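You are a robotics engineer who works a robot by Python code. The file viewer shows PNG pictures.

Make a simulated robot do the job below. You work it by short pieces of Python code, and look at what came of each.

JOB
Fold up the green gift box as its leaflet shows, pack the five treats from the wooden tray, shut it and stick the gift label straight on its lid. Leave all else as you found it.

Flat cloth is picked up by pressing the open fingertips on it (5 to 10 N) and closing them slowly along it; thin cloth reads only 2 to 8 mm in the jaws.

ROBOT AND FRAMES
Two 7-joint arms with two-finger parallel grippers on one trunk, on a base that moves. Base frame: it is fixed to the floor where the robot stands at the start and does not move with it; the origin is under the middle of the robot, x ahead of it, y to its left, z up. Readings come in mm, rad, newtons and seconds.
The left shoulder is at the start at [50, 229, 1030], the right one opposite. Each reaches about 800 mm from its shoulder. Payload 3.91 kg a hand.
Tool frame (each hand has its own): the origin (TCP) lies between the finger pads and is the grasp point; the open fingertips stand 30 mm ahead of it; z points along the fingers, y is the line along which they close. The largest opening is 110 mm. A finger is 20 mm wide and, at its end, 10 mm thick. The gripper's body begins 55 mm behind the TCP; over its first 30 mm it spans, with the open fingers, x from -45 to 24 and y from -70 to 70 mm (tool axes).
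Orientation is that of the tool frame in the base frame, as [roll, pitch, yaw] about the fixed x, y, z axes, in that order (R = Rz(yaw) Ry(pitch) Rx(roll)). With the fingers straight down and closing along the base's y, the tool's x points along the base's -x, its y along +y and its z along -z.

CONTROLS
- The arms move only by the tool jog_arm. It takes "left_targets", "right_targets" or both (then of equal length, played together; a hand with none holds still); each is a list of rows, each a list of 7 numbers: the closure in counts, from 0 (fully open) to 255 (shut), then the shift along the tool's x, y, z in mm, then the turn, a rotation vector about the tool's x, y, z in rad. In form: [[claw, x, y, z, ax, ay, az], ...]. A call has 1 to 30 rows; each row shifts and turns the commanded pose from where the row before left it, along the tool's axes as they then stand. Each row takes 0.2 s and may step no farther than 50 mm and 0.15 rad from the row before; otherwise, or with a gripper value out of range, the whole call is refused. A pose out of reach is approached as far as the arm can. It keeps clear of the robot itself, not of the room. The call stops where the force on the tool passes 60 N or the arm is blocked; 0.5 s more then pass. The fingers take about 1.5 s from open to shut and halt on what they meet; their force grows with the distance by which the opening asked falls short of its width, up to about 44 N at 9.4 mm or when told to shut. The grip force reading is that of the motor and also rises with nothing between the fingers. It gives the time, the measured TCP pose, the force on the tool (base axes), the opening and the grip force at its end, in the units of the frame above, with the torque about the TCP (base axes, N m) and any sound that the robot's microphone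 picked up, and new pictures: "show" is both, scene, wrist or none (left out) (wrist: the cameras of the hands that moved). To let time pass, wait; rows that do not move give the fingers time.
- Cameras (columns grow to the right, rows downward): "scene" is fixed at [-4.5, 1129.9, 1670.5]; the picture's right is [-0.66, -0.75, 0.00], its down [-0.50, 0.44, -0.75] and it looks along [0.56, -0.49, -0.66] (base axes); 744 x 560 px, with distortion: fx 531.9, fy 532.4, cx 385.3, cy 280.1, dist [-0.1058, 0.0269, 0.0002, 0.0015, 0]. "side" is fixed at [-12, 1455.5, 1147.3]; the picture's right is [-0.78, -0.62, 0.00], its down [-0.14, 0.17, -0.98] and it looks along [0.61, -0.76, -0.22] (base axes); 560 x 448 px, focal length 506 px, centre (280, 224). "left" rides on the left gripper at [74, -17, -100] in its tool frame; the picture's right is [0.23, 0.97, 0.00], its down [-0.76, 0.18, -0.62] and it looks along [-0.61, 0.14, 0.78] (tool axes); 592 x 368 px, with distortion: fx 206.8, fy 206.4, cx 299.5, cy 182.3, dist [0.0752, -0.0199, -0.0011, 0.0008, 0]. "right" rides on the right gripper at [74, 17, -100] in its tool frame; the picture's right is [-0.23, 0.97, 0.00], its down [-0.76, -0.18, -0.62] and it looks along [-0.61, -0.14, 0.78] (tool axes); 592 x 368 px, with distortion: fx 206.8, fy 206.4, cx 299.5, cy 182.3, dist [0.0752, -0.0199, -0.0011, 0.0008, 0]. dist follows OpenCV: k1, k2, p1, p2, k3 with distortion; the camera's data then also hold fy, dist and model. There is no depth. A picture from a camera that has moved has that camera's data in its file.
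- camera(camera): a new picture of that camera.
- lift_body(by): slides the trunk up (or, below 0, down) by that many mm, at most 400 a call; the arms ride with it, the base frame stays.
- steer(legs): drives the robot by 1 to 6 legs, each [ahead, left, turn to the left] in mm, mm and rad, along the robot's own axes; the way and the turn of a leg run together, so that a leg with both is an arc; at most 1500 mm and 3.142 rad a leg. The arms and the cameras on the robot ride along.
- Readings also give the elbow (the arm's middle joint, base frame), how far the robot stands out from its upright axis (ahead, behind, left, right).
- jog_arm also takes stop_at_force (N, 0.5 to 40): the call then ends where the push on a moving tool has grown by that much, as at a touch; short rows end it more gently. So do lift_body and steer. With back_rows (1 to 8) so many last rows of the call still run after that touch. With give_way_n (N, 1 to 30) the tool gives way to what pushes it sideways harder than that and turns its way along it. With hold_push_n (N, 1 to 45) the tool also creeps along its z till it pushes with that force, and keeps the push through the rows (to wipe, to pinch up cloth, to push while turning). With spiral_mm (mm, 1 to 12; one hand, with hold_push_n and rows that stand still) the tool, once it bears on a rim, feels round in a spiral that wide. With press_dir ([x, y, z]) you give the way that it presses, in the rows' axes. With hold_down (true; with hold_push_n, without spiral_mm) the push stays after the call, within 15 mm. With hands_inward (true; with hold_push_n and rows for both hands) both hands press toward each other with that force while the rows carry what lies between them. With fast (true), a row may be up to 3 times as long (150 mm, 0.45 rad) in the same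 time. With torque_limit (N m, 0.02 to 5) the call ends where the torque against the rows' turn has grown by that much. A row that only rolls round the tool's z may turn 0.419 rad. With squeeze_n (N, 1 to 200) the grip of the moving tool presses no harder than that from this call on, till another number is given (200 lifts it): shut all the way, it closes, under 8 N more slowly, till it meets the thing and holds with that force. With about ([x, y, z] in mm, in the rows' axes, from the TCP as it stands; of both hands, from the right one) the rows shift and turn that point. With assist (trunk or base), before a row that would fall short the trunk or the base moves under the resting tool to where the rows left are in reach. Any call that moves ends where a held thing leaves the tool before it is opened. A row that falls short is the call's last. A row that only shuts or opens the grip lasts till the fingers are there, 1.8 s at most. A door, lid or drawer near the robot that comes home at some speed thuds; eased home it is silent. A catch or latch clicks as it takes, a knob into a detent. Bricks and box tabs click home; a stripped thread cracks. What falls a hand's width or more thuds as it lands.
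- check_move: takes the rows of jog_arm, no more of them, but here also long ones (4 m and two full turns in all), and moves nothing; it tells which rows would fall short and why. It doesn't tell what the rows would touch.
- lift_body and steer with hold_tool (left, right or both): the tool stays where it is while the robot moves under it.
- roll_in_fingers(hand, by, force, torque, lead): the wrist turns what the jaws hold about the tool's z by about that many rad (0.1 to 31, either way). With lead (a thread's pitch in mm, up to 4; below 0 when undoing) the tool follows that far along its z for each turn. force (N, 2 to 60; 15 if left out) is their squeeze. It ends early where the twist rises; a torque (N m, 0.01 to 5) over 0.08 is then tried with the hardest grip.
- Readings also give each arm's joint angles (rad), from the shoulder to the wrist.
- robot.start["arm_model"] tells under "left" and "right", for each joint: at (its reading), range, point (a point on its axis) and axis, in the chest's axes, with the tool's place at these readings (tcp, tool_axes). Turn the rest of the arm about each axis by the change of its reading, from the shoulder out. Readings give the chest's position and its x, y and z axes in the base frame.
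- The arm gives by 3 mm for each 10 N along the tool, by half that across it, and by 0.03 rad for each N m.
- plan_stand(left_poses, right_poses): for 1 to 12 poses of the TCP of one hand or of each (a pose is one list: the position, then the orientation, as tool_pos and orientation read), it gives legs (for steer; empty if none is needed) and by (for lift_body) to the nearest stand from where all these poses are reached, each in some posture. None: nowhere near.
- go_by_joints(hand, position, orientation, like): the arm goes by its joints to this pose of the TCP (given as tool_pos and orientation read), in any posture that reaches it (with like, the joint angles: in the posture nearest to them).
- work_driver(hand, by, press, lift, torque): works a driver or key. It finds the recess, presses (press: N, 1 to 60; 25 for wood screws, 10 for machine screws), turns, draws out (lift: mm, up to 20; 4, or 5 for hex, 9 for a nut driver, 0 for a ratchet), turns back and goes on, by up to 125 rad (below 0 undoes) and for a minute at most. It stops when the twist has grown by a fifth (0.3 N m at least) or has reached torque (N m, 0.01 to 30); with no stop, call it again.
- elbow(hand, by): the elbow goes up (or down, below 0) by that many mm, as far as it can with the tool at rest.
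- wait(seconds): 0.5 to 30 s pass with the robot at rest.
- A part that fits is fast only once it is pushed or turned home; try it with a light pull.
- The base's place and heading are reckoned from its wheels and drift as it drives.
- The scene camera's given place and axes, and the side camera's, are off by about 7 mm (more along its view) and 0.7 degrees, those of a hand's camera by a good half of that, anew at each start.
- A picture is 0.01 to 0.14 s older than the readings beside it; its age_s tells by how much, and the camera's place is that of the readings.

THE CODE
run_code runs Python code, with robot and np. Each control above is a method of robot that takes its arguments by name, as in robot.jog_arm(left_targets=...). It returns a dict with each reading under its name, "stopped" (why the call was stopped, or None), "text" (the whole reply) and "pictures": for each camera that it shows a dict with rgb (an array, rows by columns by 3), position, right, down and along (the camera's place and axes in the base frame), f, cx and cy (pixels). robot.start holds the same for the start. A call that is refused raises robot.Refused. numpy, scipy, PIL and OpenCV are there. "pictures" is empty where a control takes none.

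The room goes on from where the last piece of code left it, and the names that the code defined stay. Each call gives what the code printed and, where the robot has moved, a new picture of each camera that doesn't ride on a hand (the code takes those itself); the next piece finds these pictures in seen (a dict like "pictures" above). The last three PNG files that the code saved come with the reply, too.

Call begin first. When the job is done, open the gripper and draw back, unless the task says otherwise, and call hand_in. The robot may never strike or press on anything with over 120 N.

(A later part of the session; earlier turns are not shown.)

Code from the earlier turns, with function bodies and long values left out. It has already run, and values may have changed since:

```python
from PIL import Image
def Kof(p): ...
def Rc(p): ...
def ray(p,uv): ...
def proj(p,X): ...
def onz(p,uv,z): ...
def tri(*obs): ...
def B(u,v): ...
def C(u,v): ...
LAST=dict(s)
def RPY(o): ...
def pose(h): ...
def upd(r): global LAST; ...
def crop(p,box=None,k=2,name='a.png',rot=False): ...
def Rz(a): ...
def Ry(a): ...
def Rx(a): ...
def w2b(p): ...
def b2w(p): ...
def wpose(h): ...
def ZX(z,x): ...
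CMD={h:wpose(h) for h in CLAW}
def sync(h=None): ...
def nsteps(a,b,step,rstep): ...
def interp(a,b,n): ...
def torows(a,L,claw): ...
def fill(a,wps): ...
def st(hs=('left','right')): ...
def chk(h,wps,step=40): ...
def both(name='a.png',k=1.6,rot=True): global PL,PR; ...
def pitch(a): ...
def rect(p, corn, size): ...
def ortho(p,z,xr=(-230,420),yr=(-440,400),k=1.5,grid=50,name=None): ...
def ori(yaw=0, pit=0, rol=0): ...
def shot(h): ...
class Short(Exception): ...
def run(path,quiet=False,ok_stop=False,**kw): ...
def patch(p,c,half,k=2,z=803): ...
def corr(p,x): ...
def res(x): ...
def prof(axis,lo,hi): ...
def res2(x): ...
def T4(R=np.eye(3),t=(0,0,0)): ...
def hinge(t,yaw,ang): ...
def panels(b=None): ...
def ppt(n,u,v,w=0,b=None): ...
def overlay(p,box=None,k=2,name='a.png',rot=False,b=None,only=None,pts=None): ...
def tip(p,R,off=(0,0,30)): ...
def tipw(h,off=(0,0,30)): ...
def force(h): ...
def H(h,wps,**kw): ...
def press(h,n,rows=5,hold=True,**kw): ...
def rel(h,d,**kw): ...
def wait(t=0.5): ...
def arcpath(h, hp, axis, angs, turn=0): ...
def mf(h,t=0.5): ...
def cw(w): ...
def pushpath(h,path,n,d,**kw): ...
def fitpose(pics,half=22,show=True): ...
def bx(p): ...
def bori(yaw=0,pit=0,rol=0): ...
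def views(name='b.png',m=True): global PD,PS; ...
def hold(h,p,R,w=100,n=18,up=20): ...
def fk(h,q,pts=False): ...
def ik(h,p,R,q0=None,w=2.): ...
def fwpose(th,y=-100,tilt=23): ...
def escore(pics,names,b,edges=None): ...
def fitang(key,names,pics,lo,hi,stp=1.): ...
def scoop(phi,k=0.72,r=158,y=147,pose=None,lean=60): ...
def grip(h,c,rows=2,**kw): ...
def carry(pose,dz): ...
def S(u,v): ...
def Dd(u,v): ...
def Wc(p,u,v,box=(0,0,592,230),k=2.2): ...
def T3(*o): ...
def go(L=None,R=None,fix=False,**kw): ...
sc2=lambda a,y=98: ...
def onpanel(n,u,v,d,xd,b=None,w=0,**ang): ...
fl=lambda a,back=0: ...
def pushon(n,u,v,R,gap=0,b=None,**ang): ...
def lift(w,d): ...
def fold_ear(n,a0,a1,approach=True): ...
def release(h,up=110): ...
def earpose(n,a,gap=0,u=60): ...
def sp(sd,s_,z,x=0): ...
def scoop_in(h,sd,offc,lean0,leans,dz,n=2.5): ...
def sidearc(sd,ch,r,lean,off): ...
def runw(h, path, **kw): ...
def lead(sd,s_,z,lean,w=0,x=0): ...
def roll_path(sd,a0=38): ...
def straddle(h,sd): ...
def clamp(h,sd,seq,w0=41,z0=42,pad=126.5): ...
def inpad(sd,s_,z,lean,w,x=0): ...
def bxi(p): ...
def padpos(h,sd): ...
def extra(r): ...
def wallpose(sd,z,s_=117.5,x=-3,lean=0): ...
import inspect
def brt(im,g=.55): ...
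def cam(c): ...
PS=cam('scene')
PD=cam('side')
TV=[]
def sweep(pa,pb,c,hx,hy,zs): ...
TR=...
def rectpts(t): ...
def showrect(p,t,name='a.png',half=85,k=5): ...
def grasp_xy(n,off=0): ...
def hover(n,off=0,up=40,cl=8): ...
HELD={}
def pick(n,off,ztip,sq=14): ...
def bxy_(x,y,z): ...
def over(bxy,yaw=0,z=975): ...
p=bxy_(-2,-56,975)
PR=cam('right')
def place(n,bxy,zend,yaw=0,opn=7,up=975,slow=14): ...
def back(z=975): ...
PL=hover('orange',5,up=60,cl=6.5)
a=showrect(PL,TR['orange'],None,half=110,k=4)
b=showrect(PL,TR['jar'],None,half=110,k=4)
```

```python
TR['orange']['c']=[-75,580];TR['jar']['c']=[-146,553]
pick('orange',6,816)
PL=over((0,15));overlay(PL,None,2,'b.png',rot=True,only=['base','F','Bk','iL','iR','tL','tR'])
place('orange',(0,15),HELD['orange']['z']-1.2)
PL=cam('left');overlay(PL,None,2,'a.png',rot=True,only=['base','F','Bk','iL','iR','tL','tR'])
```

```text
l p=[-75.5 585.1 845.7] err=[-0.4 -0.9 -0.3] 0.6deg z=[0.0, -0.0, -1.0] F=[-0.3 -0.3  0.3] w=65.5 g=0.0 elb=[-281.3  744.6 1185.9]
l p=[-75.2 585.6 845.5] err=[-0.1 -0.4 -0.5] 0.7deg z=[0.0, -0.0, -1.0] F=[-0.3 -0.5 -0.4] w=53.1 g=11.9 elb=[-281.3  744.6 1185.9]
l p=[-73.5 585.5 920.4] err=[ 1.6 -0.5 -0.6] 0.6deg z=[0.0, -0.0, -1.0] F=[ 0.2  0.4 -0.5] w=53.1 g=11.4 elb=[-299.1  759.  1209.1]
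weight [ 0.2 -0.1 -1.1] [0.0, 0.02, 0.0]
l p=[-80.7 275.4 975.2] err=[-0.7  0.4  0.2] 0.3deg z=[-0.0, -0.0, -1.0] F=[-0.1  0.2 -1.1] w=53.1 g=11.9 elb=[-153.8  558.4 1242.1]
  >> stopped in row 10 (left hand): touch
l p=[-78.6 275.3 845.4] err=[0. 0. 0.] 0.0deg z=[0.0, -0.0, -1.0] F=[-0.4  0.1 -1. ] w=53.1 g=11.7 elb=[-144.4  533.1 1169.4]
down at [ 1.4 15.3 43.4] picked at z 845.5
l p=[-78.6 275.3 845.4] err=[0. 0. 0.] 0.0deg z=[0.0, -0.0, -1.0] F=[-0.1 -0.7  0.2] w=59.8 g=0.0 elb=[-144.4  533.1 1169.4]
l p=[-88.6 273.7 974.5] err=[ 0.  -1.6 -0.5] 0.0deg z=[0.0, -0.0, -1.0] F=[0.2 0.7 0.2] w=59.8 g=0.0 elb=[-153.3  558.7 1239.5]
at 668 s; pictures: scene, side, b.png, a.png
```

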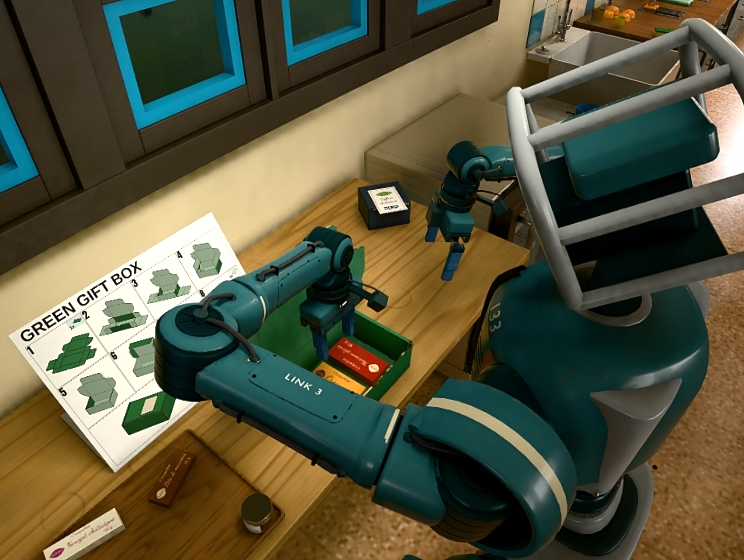

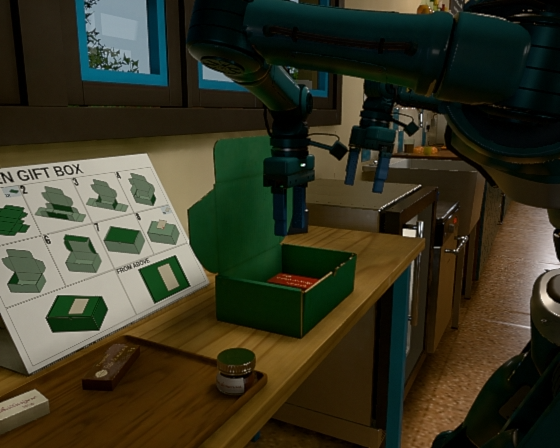

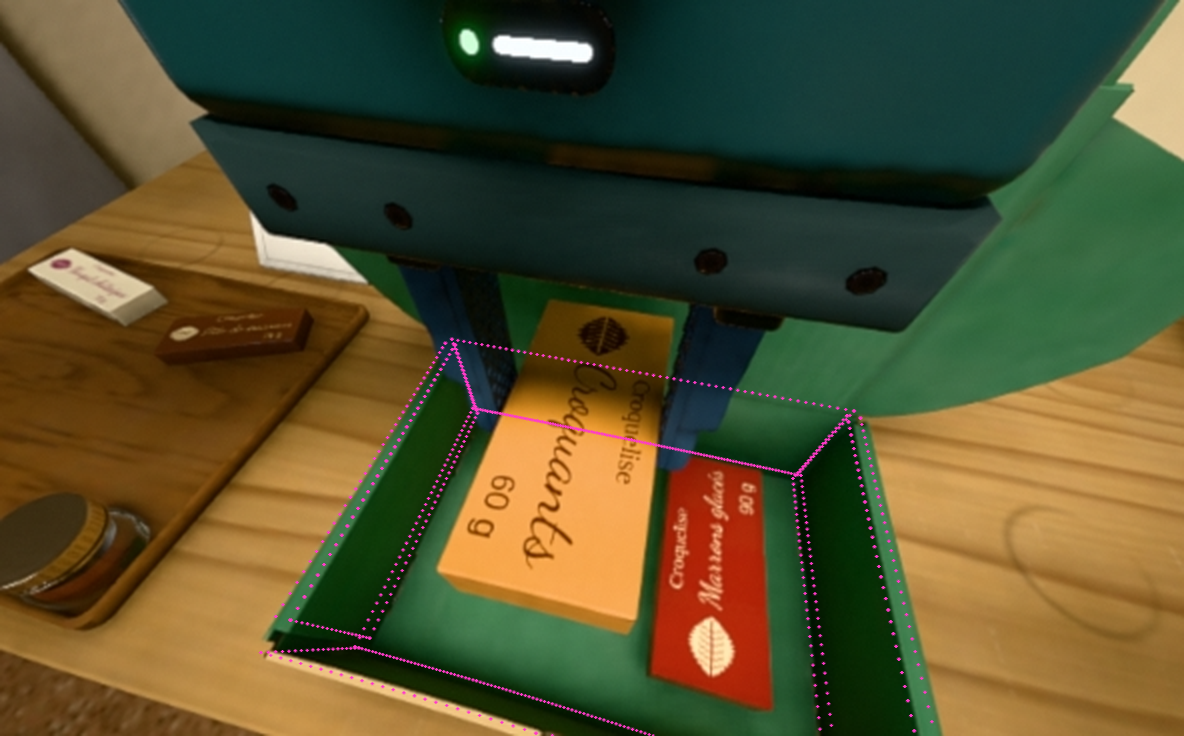

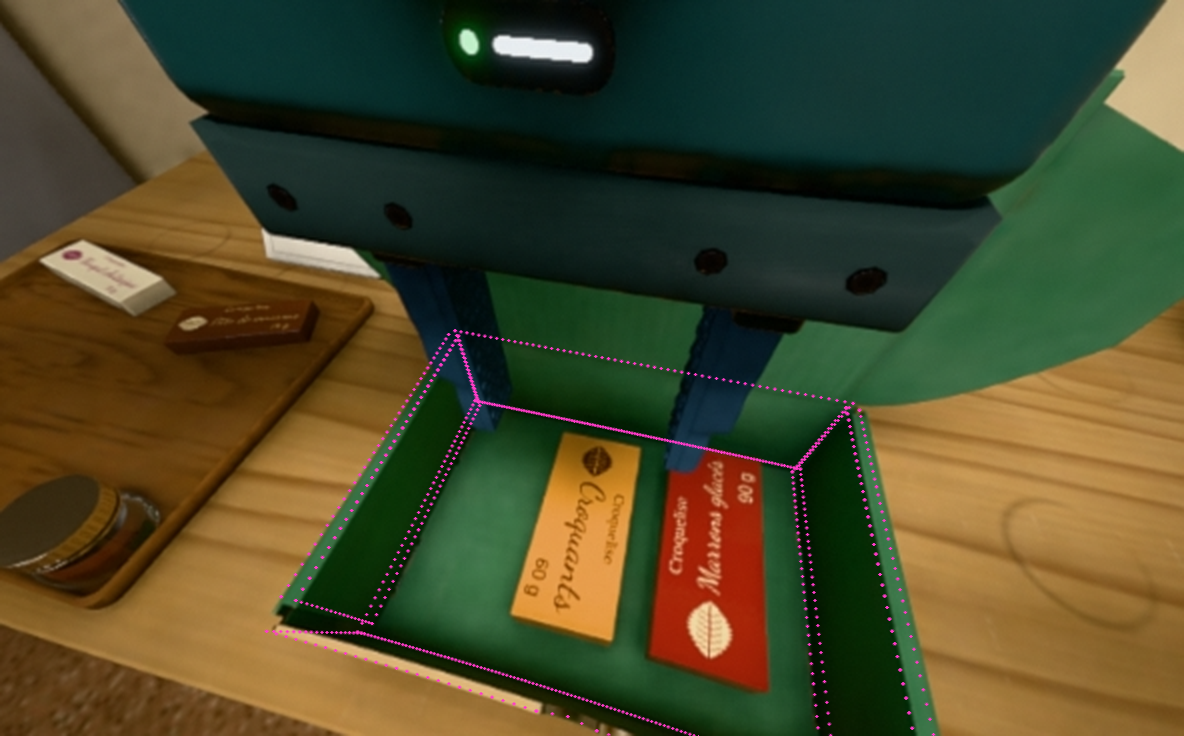

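```python
back()
PL=hover('jar',0,up=45,cl=10)
showrect(PL,TR['jar'],'a.png',half=60,k=6)
for j in range(3): print(sweep(PL,TV[j],(-146,555),30,30,np.arange(835,865,.5)))
```

```text
l p=[-146.   552.2  927.6] err=[-0.  -0.8  0.6] 0.3deg z=[-0.0, 0.0, -1.0] F=[ 0.1 -0.1  0.5] w=68.2 g=0.0 elb=[-328.7  771.  1204.6]
(853.0, 0.69)
(844.0, 0.31)
(835.0, 0.15)
at 674 s; pictures: scene, side, a.png
```

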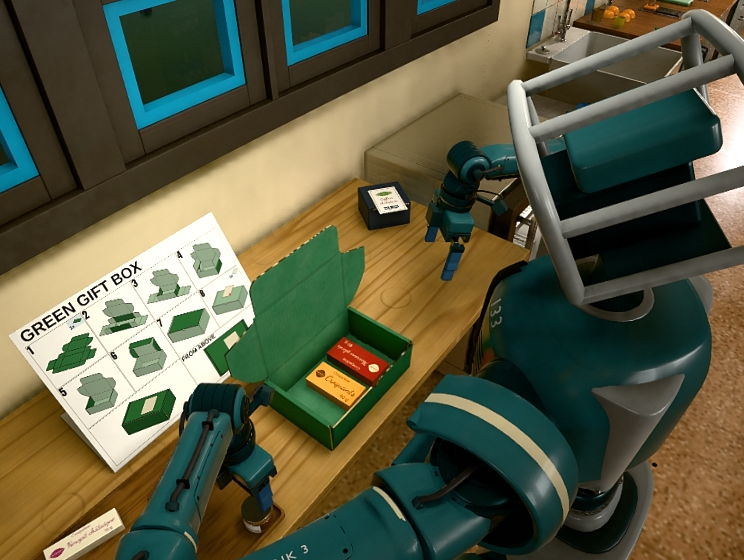

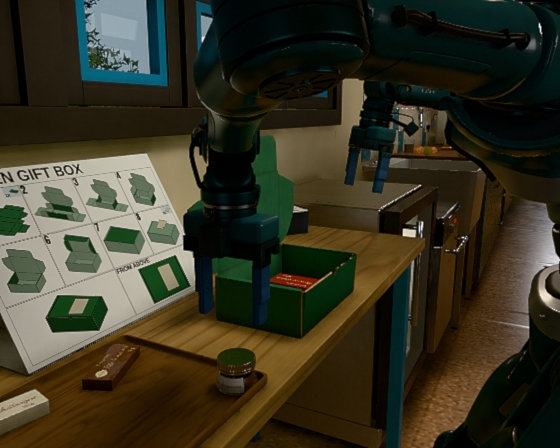

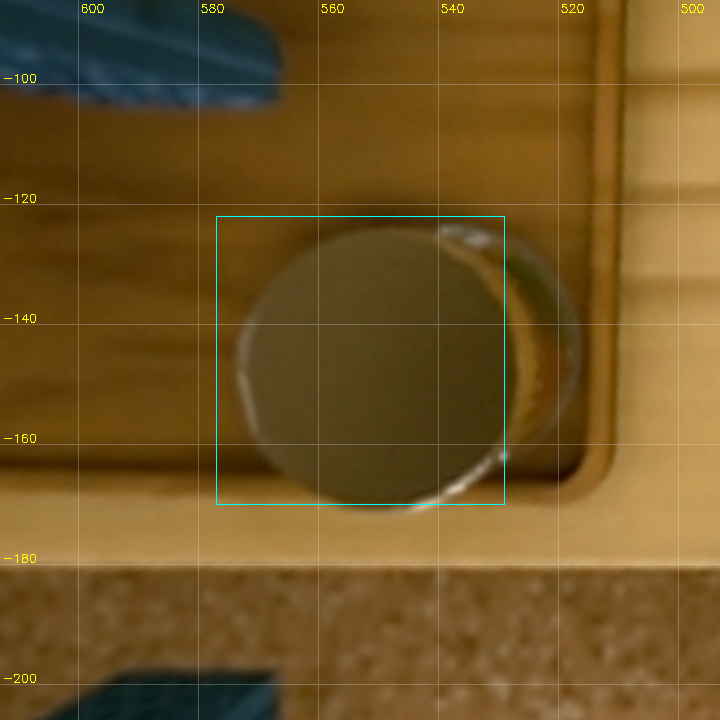

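```python
TR['jar']['c']=[-147.5,551.5]
grip('left',cw(72),2)
pick('jar',0,821,sq=16)
PL=cam('left');overlay(PL,None,2,'b.png',rot=True,only=[])
PL=over((-12,75),90);overlay(PL,None,2,'a.png',rot=True,only=['base','F','Bk','iL','iR','tL','tR'])
```

```text
l p=[-146.   552.3  927.6] err=[-0.  -0.7  0.6] 0.3deg z=[-0.0, 0.0, -1.0] F=[-0.   0.5  0. ] w=72.1 g=0.1 elb=[-328.3  771.3 1206.1]
l p=[-148.1  551.9  849.8] err=[-0.6  0.4 -1.2] 0.2deg z=[-0.0, 0.0, -1.0] F=[ 0.3  0.1 -0.6] w=72.1 g=0.0 elb=[-311.2  765.  1177.8]
l p=[-148.2  551.8  849.8] err=[-0.7  0.3 -1.2] 0.2deg z=[-0.0, 0.0, -1.0] F=[0.1 0.3 0.1] w=51.2 g=13.0 elb=[-311.2  765.  1177.8]
l p=[-150.5  553.4  927.3] err=[-3.   1.9  1.3] 0.2deg z=[-0.0, 0.0, -1.0] F=[ 0.7  0.5 -1.2] w=51.2 g=13.5 elb=[-337.6  773.3 1197. ]
weight [-0.  -0.3 -1.5] [0.01, -0.03, -0.02]
l p=[-93.  335.9 972.9] err=[-1.   0.9 -2.1] 0.2deg z=[-0.0, 0.0, -1.0] F=[ 1.  -0.3 -0.7] w=51.2 g=13.1 elb=[-172.   620.1 1220.8]
at 687 s; pictures: scene, side, b.png, a.png
```

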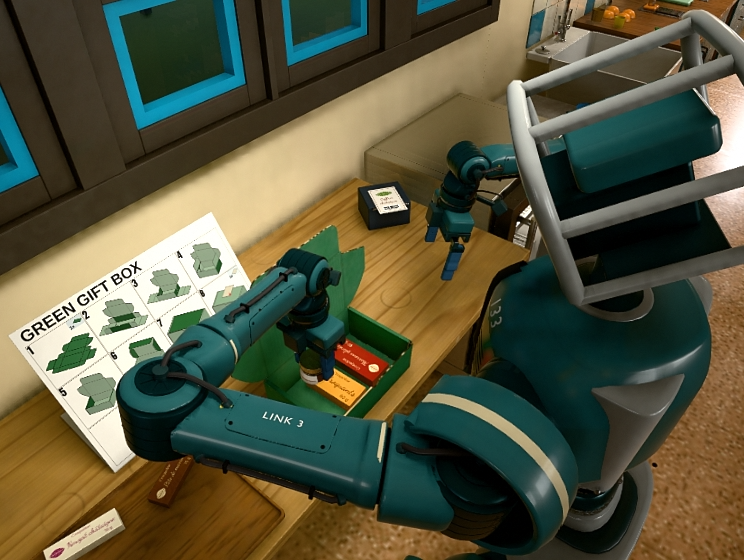

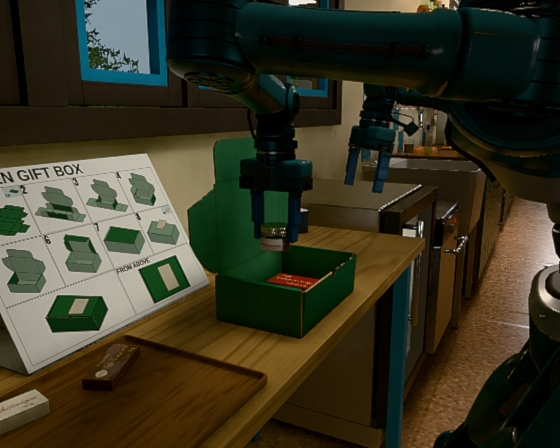

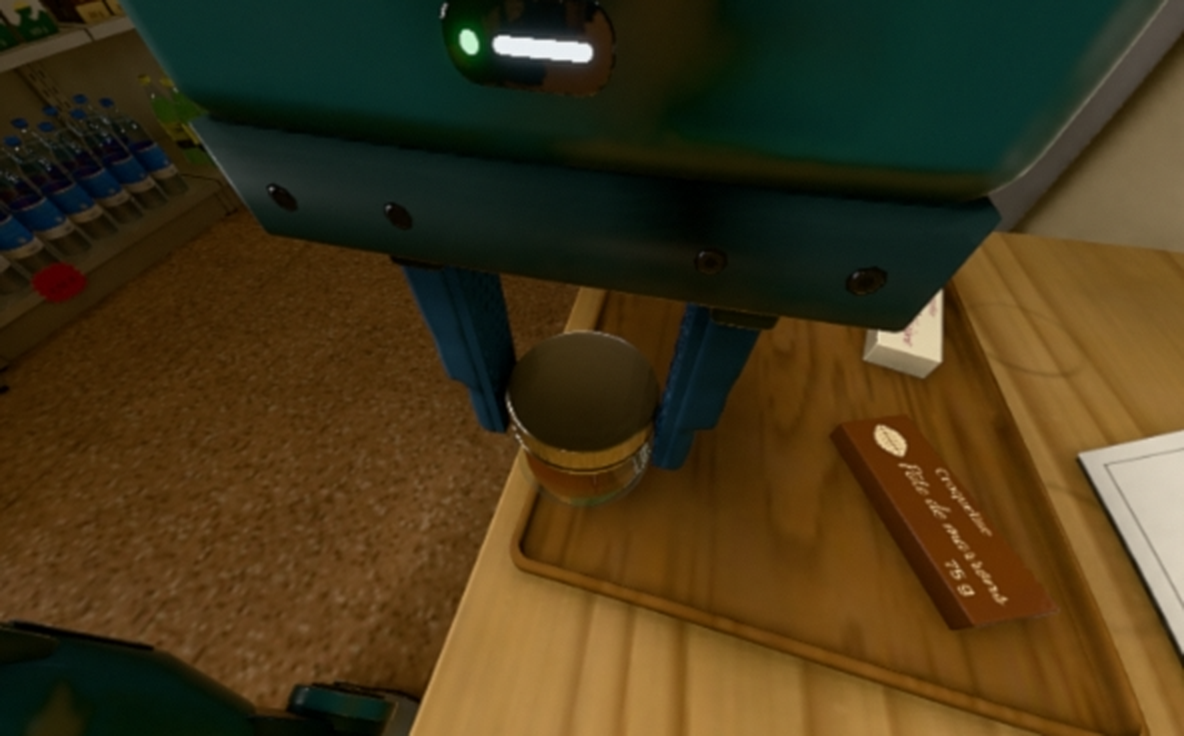

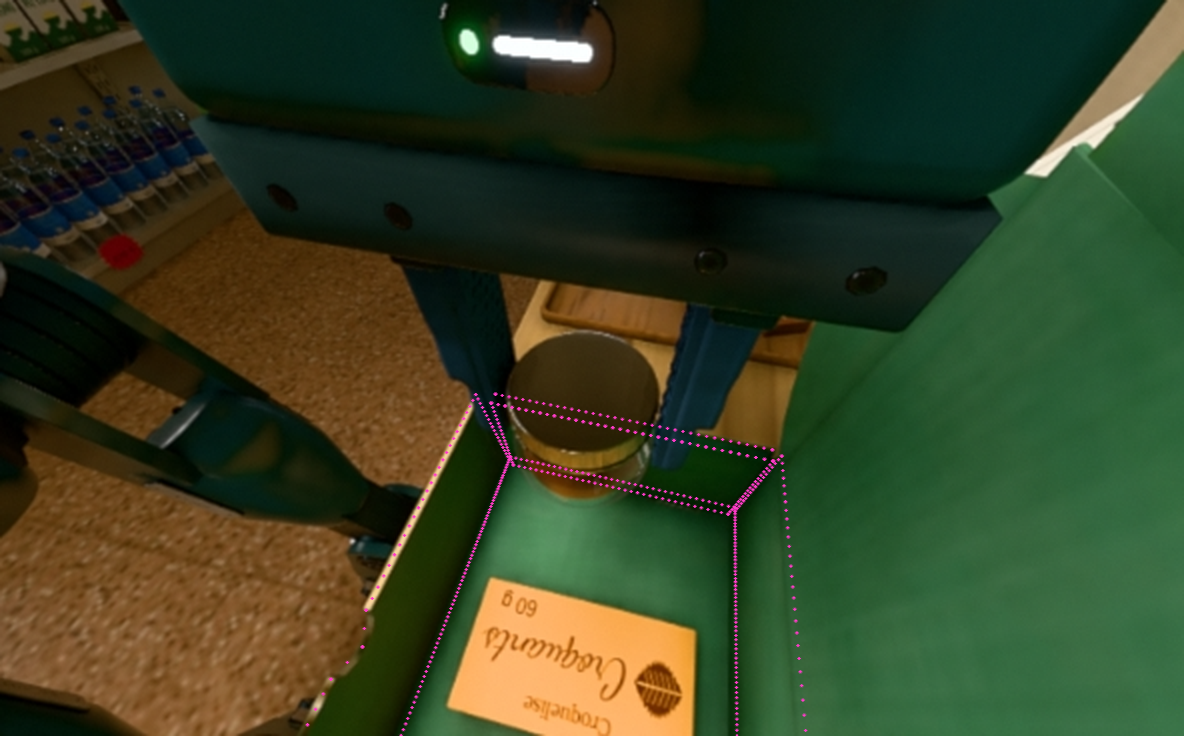

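```python
place('jar',(-12,73.5),HELD['jar']['z']-1,yaw=90,opn=10)
PL=cam('left');overlay(PL,None,2,'b.png',rot=True,only=['base','F','Bk','iL','iR','tL','tR'])
back()
PL=hover('white',-4,up=60,cl=8)
showrect(PL,TR['white'],'a.png')
```

```text
>> stopped in row 9 (left hand): touch
l p=[-94.  332.7 849.4] err=[0. 0. 0.] 0.0deg z=[0.0, 0.0, -1.0] F=[-0.4  1.3  0.6] w=51.2 g=13.0 elb=[-166.3  599.9 1155.4]
down at [-14.   72.7  47.4] picked at z 849.8
l p=[-94.2 331.5 848.4] err=[-0.2 -1.2 -1. ] 0.0deg z=[0.0, 0.0, -1.0] F=[-0.7 -0.2  0.7] w=61.6 g=0.1 elb=[-165.7  597.8 1155.1]
l p=[-103.6  332.4  975.9] err=[ 0.4 -0.3  0.9] 0.1deg z=[0.0, 0.0, -1.0] F=[ 0.9  0.1 -0.3] w=61.6 g=0.1 elb=[-171.9  622.7 1218.5]
l p=[ 38.4 748.4 916.7] err=[-1.6  0.3  0.7] 0.5deg z=[-0.01, 0.0, -1.0] F=[ 0.6 -0.5 -0.2] w=49.3 g=0.1 elb=[-253.5  720.6 1174.2]
at 704 s; pictures: scene, side, b.png, a.png
```

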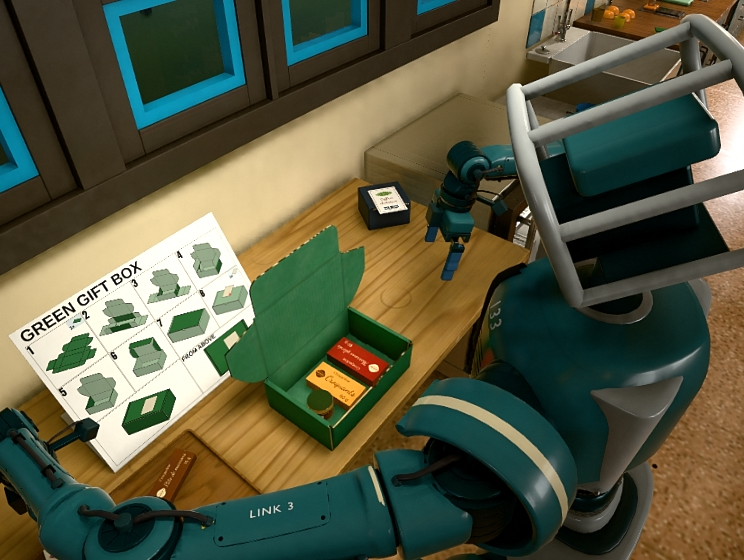

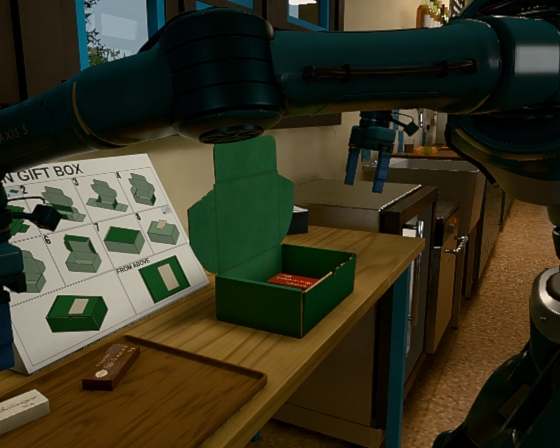

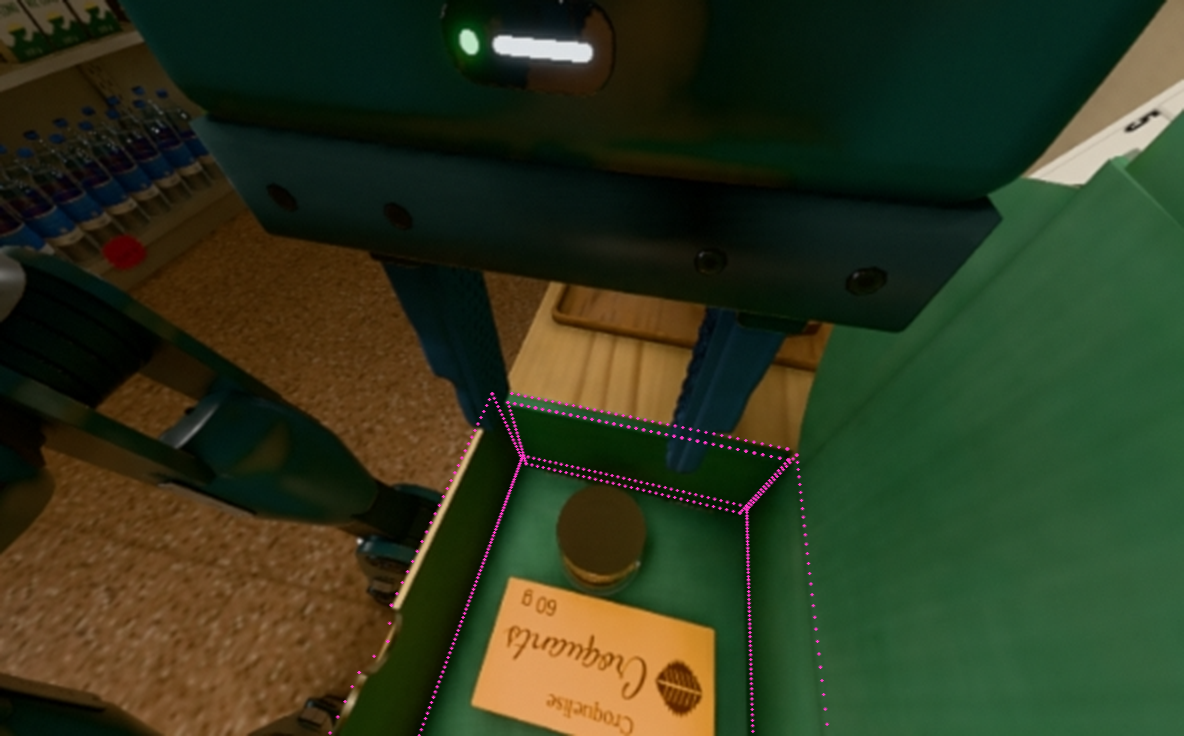

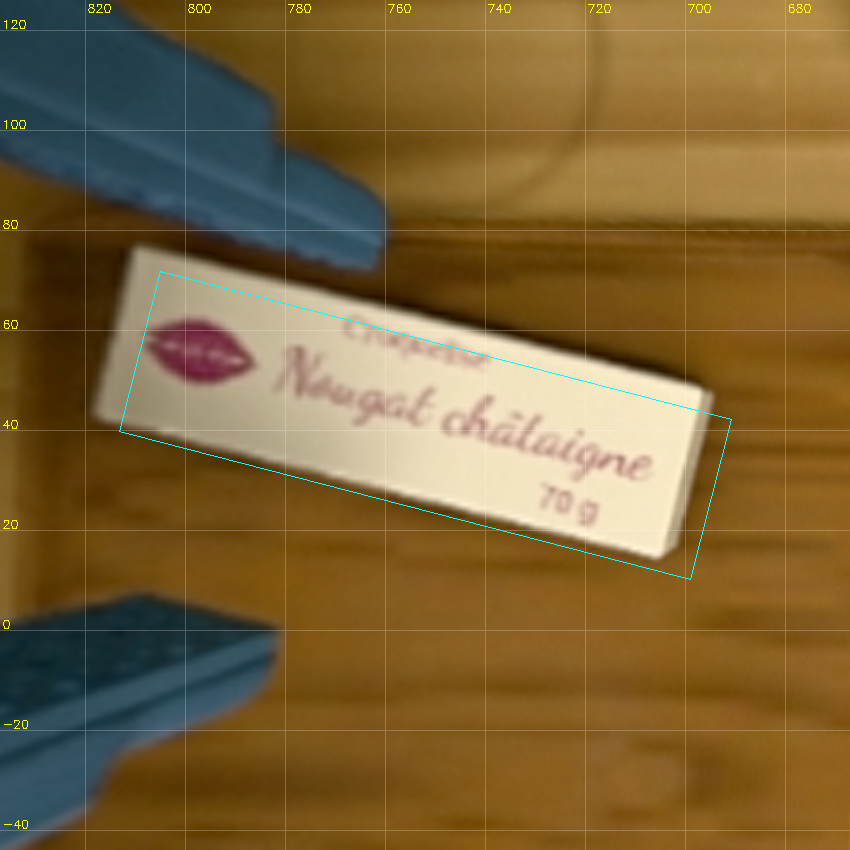

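```python
TR['white'].update(c=[45,757],a=76,w=35)
grip('left',cw(46),2)
pick('white',-3,814)
PL=over((-2,-56));overlay(PL,None,2,'a.png',rot=True,only=['base','F','Bk','iL','iR','tL','tR'])
```

```text
l p=[ 38.4 748.3 916.7] err=[-1.6  0.2  0.7] 0.5deg z=[-0.01, 0.0, -1.0] F=[ 0.  -0.3 -0.2] w=45.9 g=0.1 elb=[-253.5  720.6 1174.2]
l p=[ 44.5 752.8 844.2] err=[ 0.2 -1.3  0.2] 0.2deg z=[-0.0, -0.0, -1.0] F=[0.1 0.5 0.3] w=45.9 g=0.1 elb=[-233.8  699.  1139.3]
l p=[ 44.4 752.9 844.4] err=[ 0.1 -1.2  0.4] 0.2deg z=[-0.0, -0.0, -1.0] F=[ 1.2 -0.1 -0.4] w=35.4 g=11.7 elb=[-231.3  701.7 1139.5]
l p=[ 44.4 752.6 919.2] err=[ 0.2 -1.5  0.2] 0.2deg z=[-0.0, -0.0, -1.0] F=[ 0.8 -0.5 -0.8] w=35.4 g=11.5 elb=[-248.1  718.2 1174.8]
weight [-0.3  0.2 -1. ] [0.01, -0.02, 0.02]
l p=[-81.3 204.7 974.7] err=[ 0.7  0.7 -0.3] 0.2deg z=[0.0, -0.0, -1.0] F=[-0.2 -0.2 -1.2] w=35.4 g=12.0 elb=[-142.7  495.1 1209.1]
at 718 s; pictures: scene, side, a.png
```

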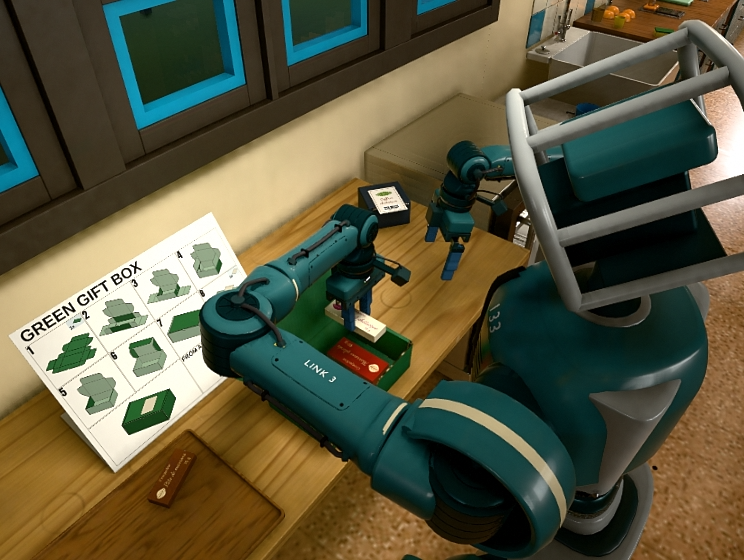

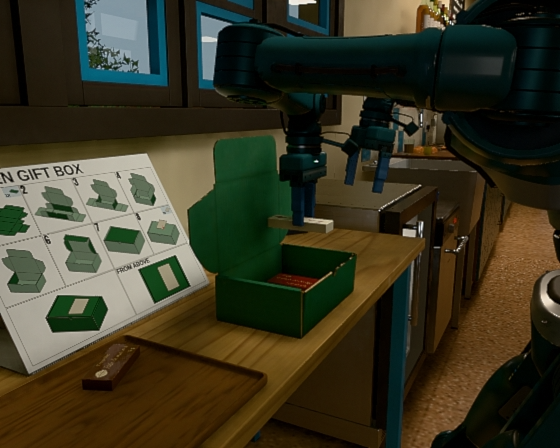

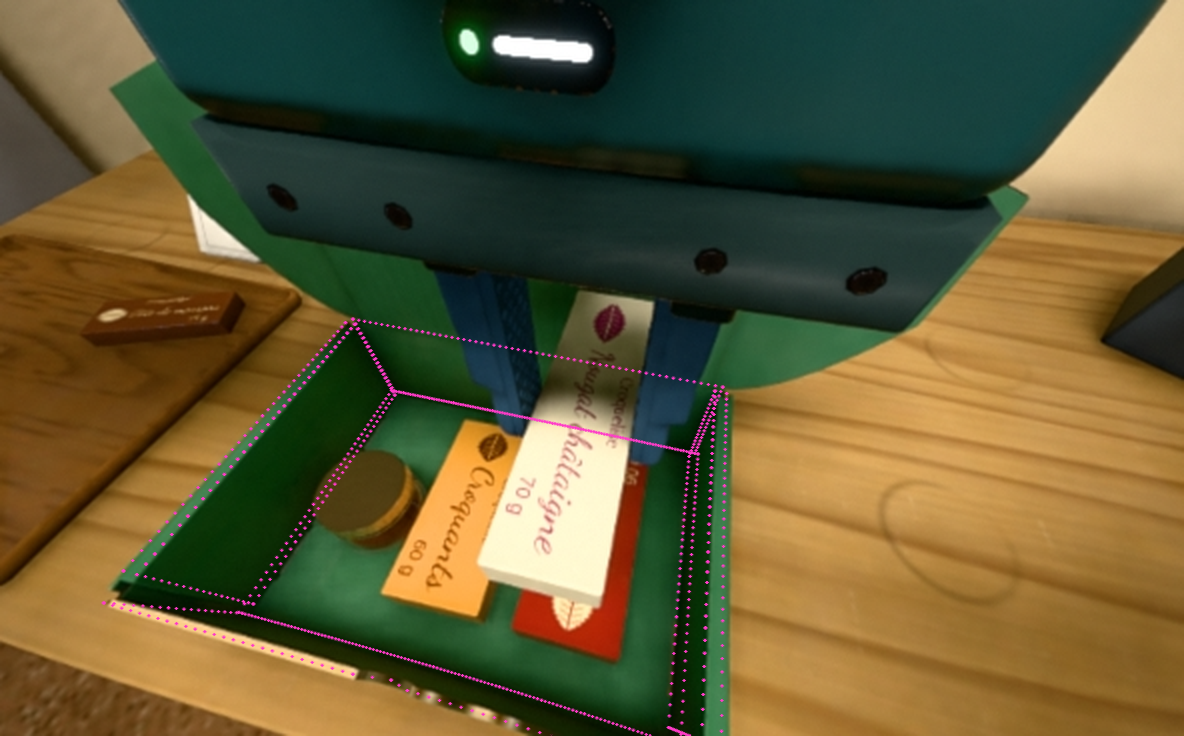

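```python
place('white',(-1,-56),HELD['white']['z']+27,opn=10,slow=12)
PL=cam('left');overlay(PL,None,2,'b.png',rot=True,only=['base','F','Bk','iL','iR','tL','tR'])
back()
TR['brown'].update(c=[19,602])
go(L=[(np.array([-90,610,975.]),ori(110.5))],quiet=True)
PL=hover('brown',0,up=60,cl=8)
showrect(PL,TR['brown'],'a.png')
```

```text
>> stopped in row 10 (left hand): touch
l p=[-80.9 204.5 868.2] err=[0. 0. 0.] 0.0deg z=[0.0, -0.0, -1.0] F=[-0.7  0.2  0.4] w=35.4 g=11.8 elb=[-145.2  483.2 1149.5]
down at [ -0.9 -55.5  66.2] picked at z 844.4
l p=[-80.9 204.6 868.1] err=[ 0.   0.1 -0.1] 0.0deg z=[0.0, -0.0, -1.0] F=[ 0.   0.1 -0.8] w=45.3 g=0.1 elb=[-145.2  483.2 1149.5]
l p=[-90.8 202.7 975.2] err=[ 0.1 -1.7  0.2] 0.0deg z=[0.0, -0.0, -1.0] F=[-0.7  0.4 -0.1] w=45.3 g=0.1 elb=[-142.8  495.7 1202. ]
l p=[ 19.1 604.7 909.4] err=[ 0.1  2.7 -0.6] 0.5deg z=[0.01, 0.01, -1.0] F=[ 0.6  0.6 -0.1] w=53.4 g=0.0 elb=[-247.9  720.  1167.3]
at 737 s; pictures: scene, side, b.png, a.png
```

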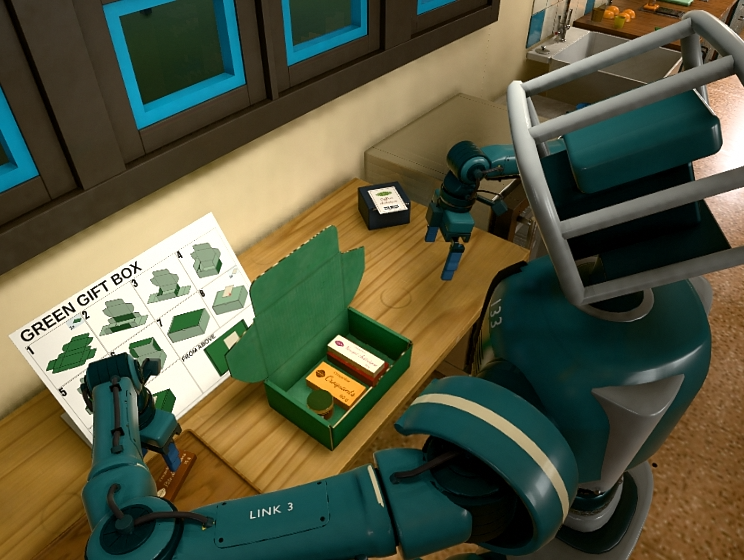

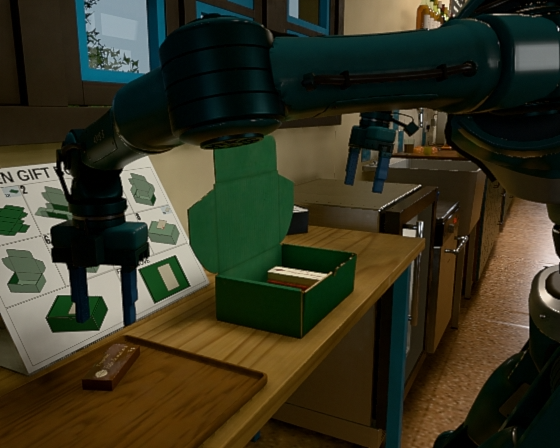

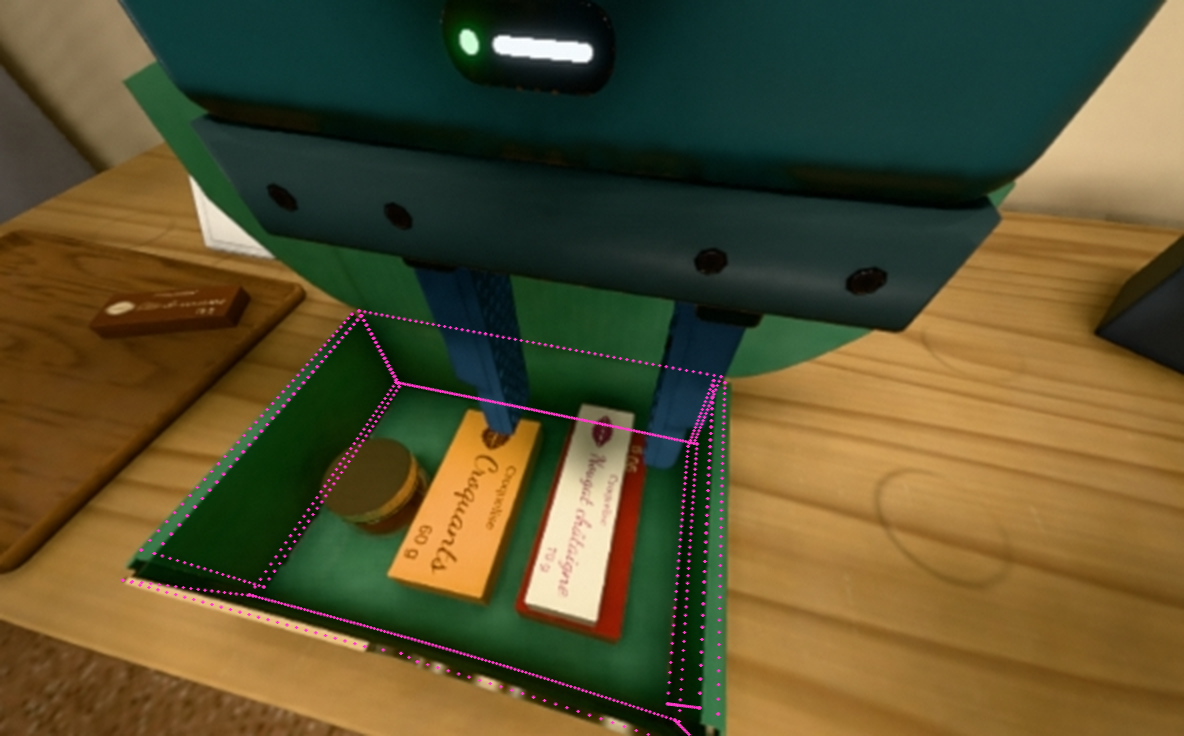

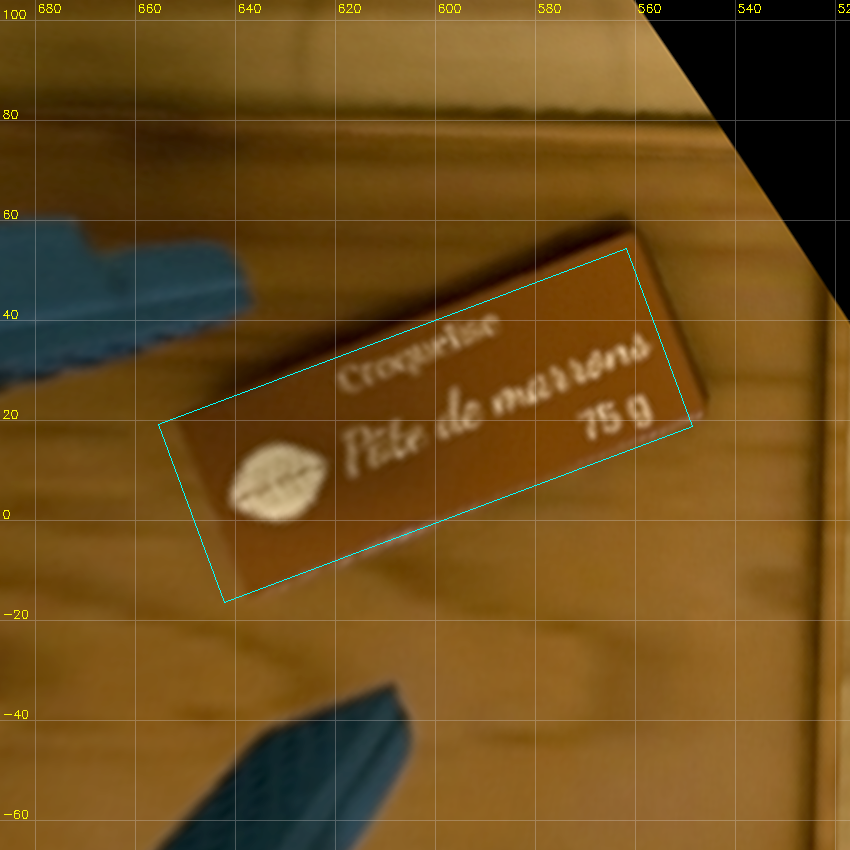

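```python
TR['brown'].update(c=[21,599],a=111.5)
pick('brown',0,809)
PL=over((-4,13));overlay(PL,None,2,'b.png',rot=True,only=['base','F','Bk','iL','iR','tL','tR'])
place('brown',(-4,13),HELD['brown']['z']+27,opn=9,slow=14)
PL=cam('left');overlay(PL,None,2,'a.png',rot=True,only=['base','F','Bk','iL','iR','tL','tR'])
```

```text
l p=[ 20.9 598.4 836.3] err=[-0.1 -0.6 -2.7] 0.4deg z=[-0.0, -0.0, -1.0] F=[-0.  -0.2 -0.1] w=53.4 g=0.0 elb=[-241.1  704.7 1131.4]
l p=[ 20.6 598.2 836.7] err=[-0.4 -0.8 -2.3] 0.3deg z=[-0.0, -0.0, -1.0] F=[-0.  -0.1 -0.5] w=39.7 g=12.0 elb=[-241.1  704.7 1131.4]
l p=[ 20.2 598.1 912.6] err=[-0.8 -0.9 -1.4] 0.3deg z=[-0.0, -0.0, -1.0] F=[ 0.7 -0.1 -0.4] w=39.7 g=12.4 elb=[-246.2  719.4 1162.3]
weight [-0. -0. -1.] [0.04, 0.0, -0.01]
l p=[-83.3 272.8 974.5] err=[ 0.7 -0.2 -0.5] 0.3deg z=[0.0, 0.0, -1.0] F=[-0.1 -1.4 -1.2] w=39.7 g=11.3 elb=[-153.3  565.2 1184.6]
  >> stopped in row 10 (left hand): touch
l p=[-83.5 273.5 861.5] err=[0. 0. 0.] 0.0deg z=[0.0, 0.0, -1.0] F=[ 0.3 -0.5  0.1] w=39.7 g=11.1 elb=[-155.3  552.  1125.4]
down at [-3.5 13.5 59.5] picked at z 836.7
l p=[-83.5 273.5 861.5] err=[0. 0. 0.] 0.0deg z=[0.0, 0.0, -1.0] F=[-0.3 -0.5  0.2] w=48.7 g=0.1 elb=[-155.3  552.  1125.4]
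l p=[-95.  276.1 977.9] err=[-1.5  2.6  2.9] 0.4deg z=[-0.0, -0.0, -1.0] F=[ 0.5  0.9 -0.5] w=48.7 g=0.1 elb=[-152.6  570.  1184.4]
at 762 s; pictures: scene, side, b.png, a.png
```

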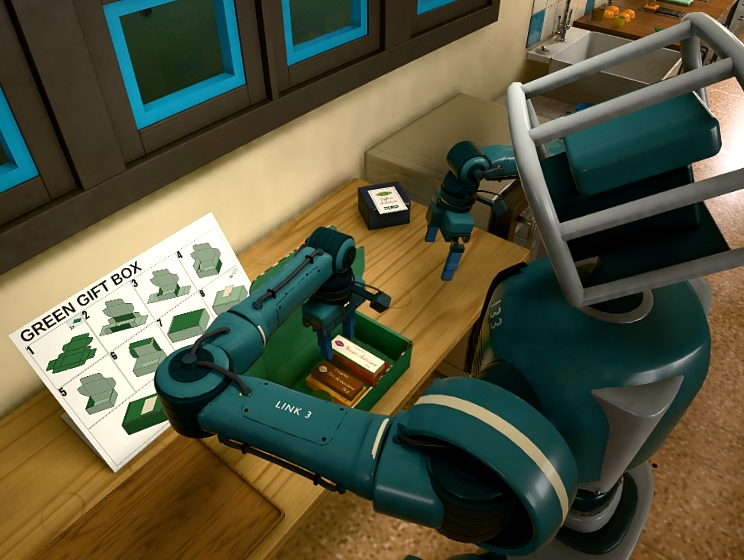

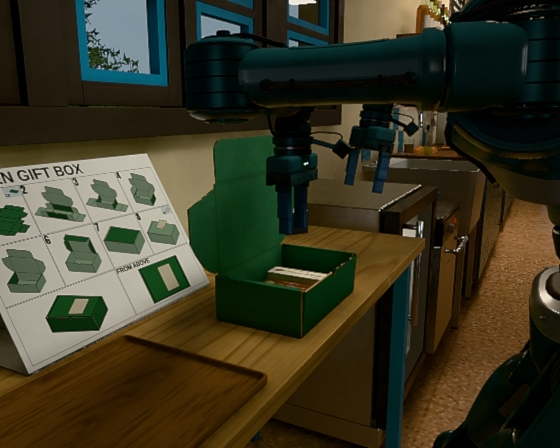

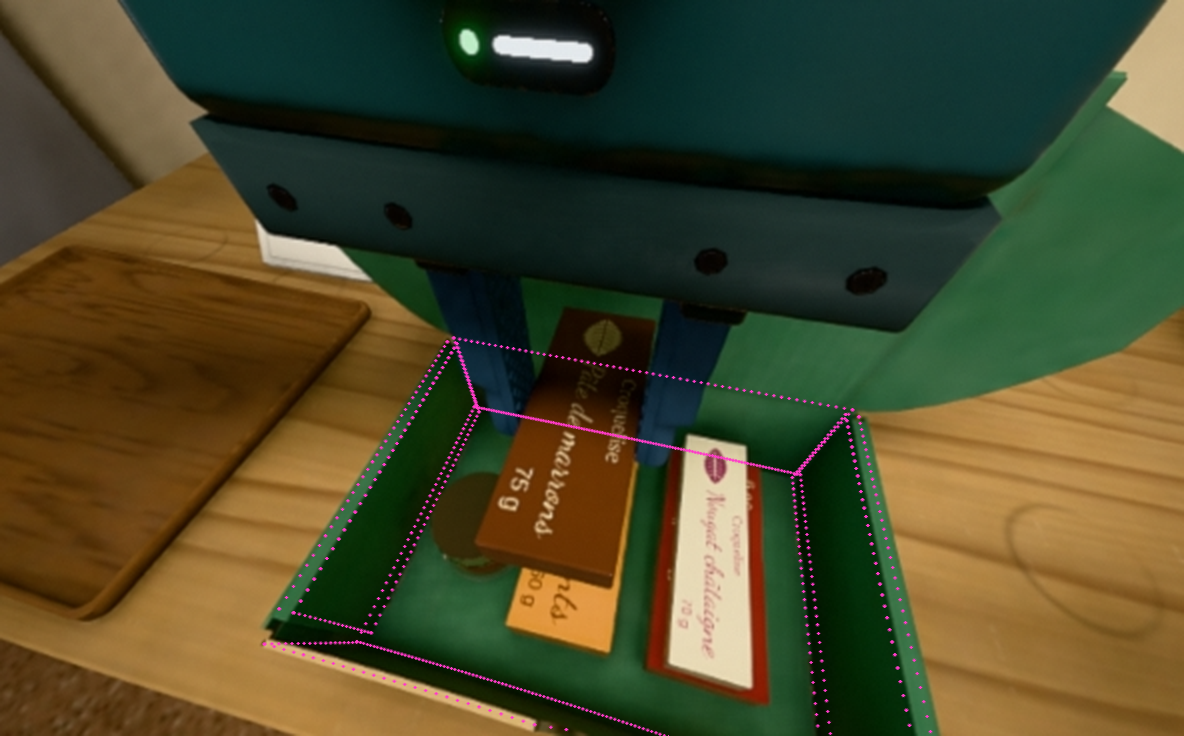

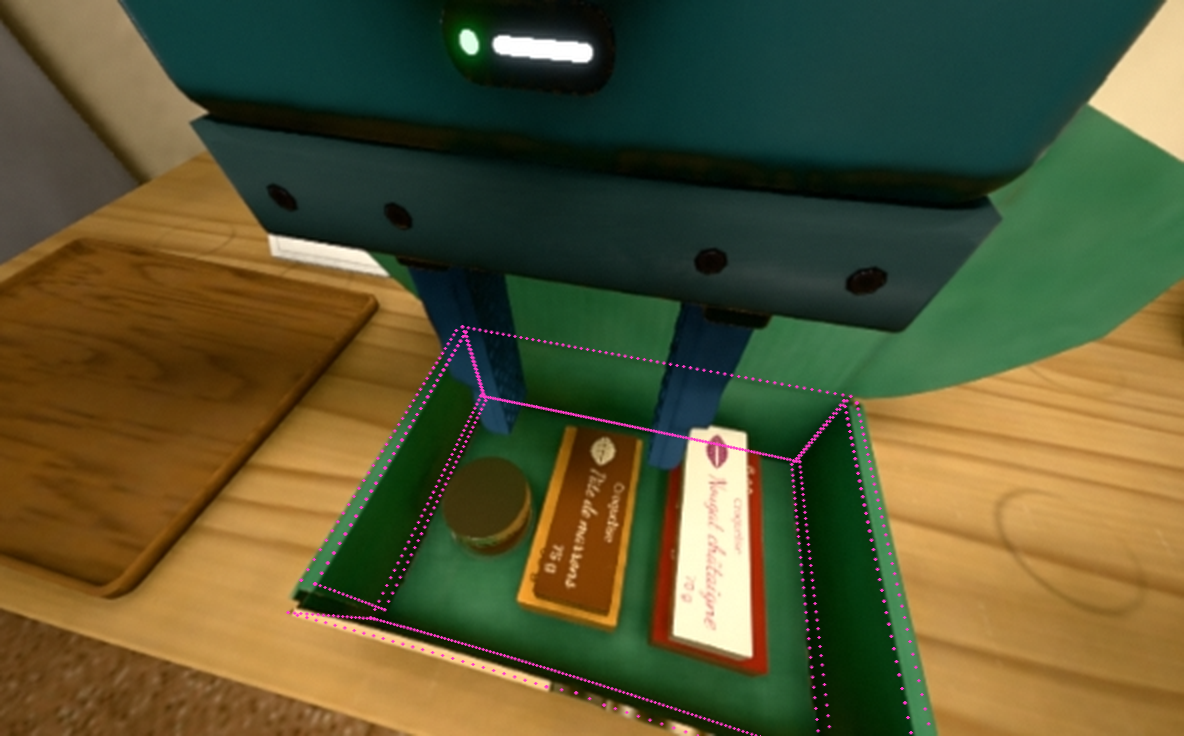

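```python
go(L=[np.array([-120,276,1000.]),np.array([-120,560,1020.]),(np.array([0,530,1060.]),ori(-35,15,0))],cl=0);wait(.5)
PL=cam('left');overlay(PL,None,2,'a.png',rot=True,only=[])
def views(name='b.png',m=True):
    global PS,PD
    PS=cam('scene');PD=cam('side');o=None if m else []
    a=overlay(PS,(170,190,500,480),3,None,only=o);b=overlay(PD,(150,110,430,350),3.54,None,only=o)
    Image.fromarray(brt(np.vstack([a,b[:,:a.shape[1]]]),.8)).save(name)
views()
```

```text
l p=[   0.9  528.1 1055.7] err=[ 0.9 -1.9 -4.3] 0.2deg z=[0.22, -0.15, -0.97] F=[-0.7  0.1  0.2] w=110.0 g=0.1 elb=[-274.7  742.8 1206. ]
at 766 s; pictures: scene, side, a.png, b.png
```

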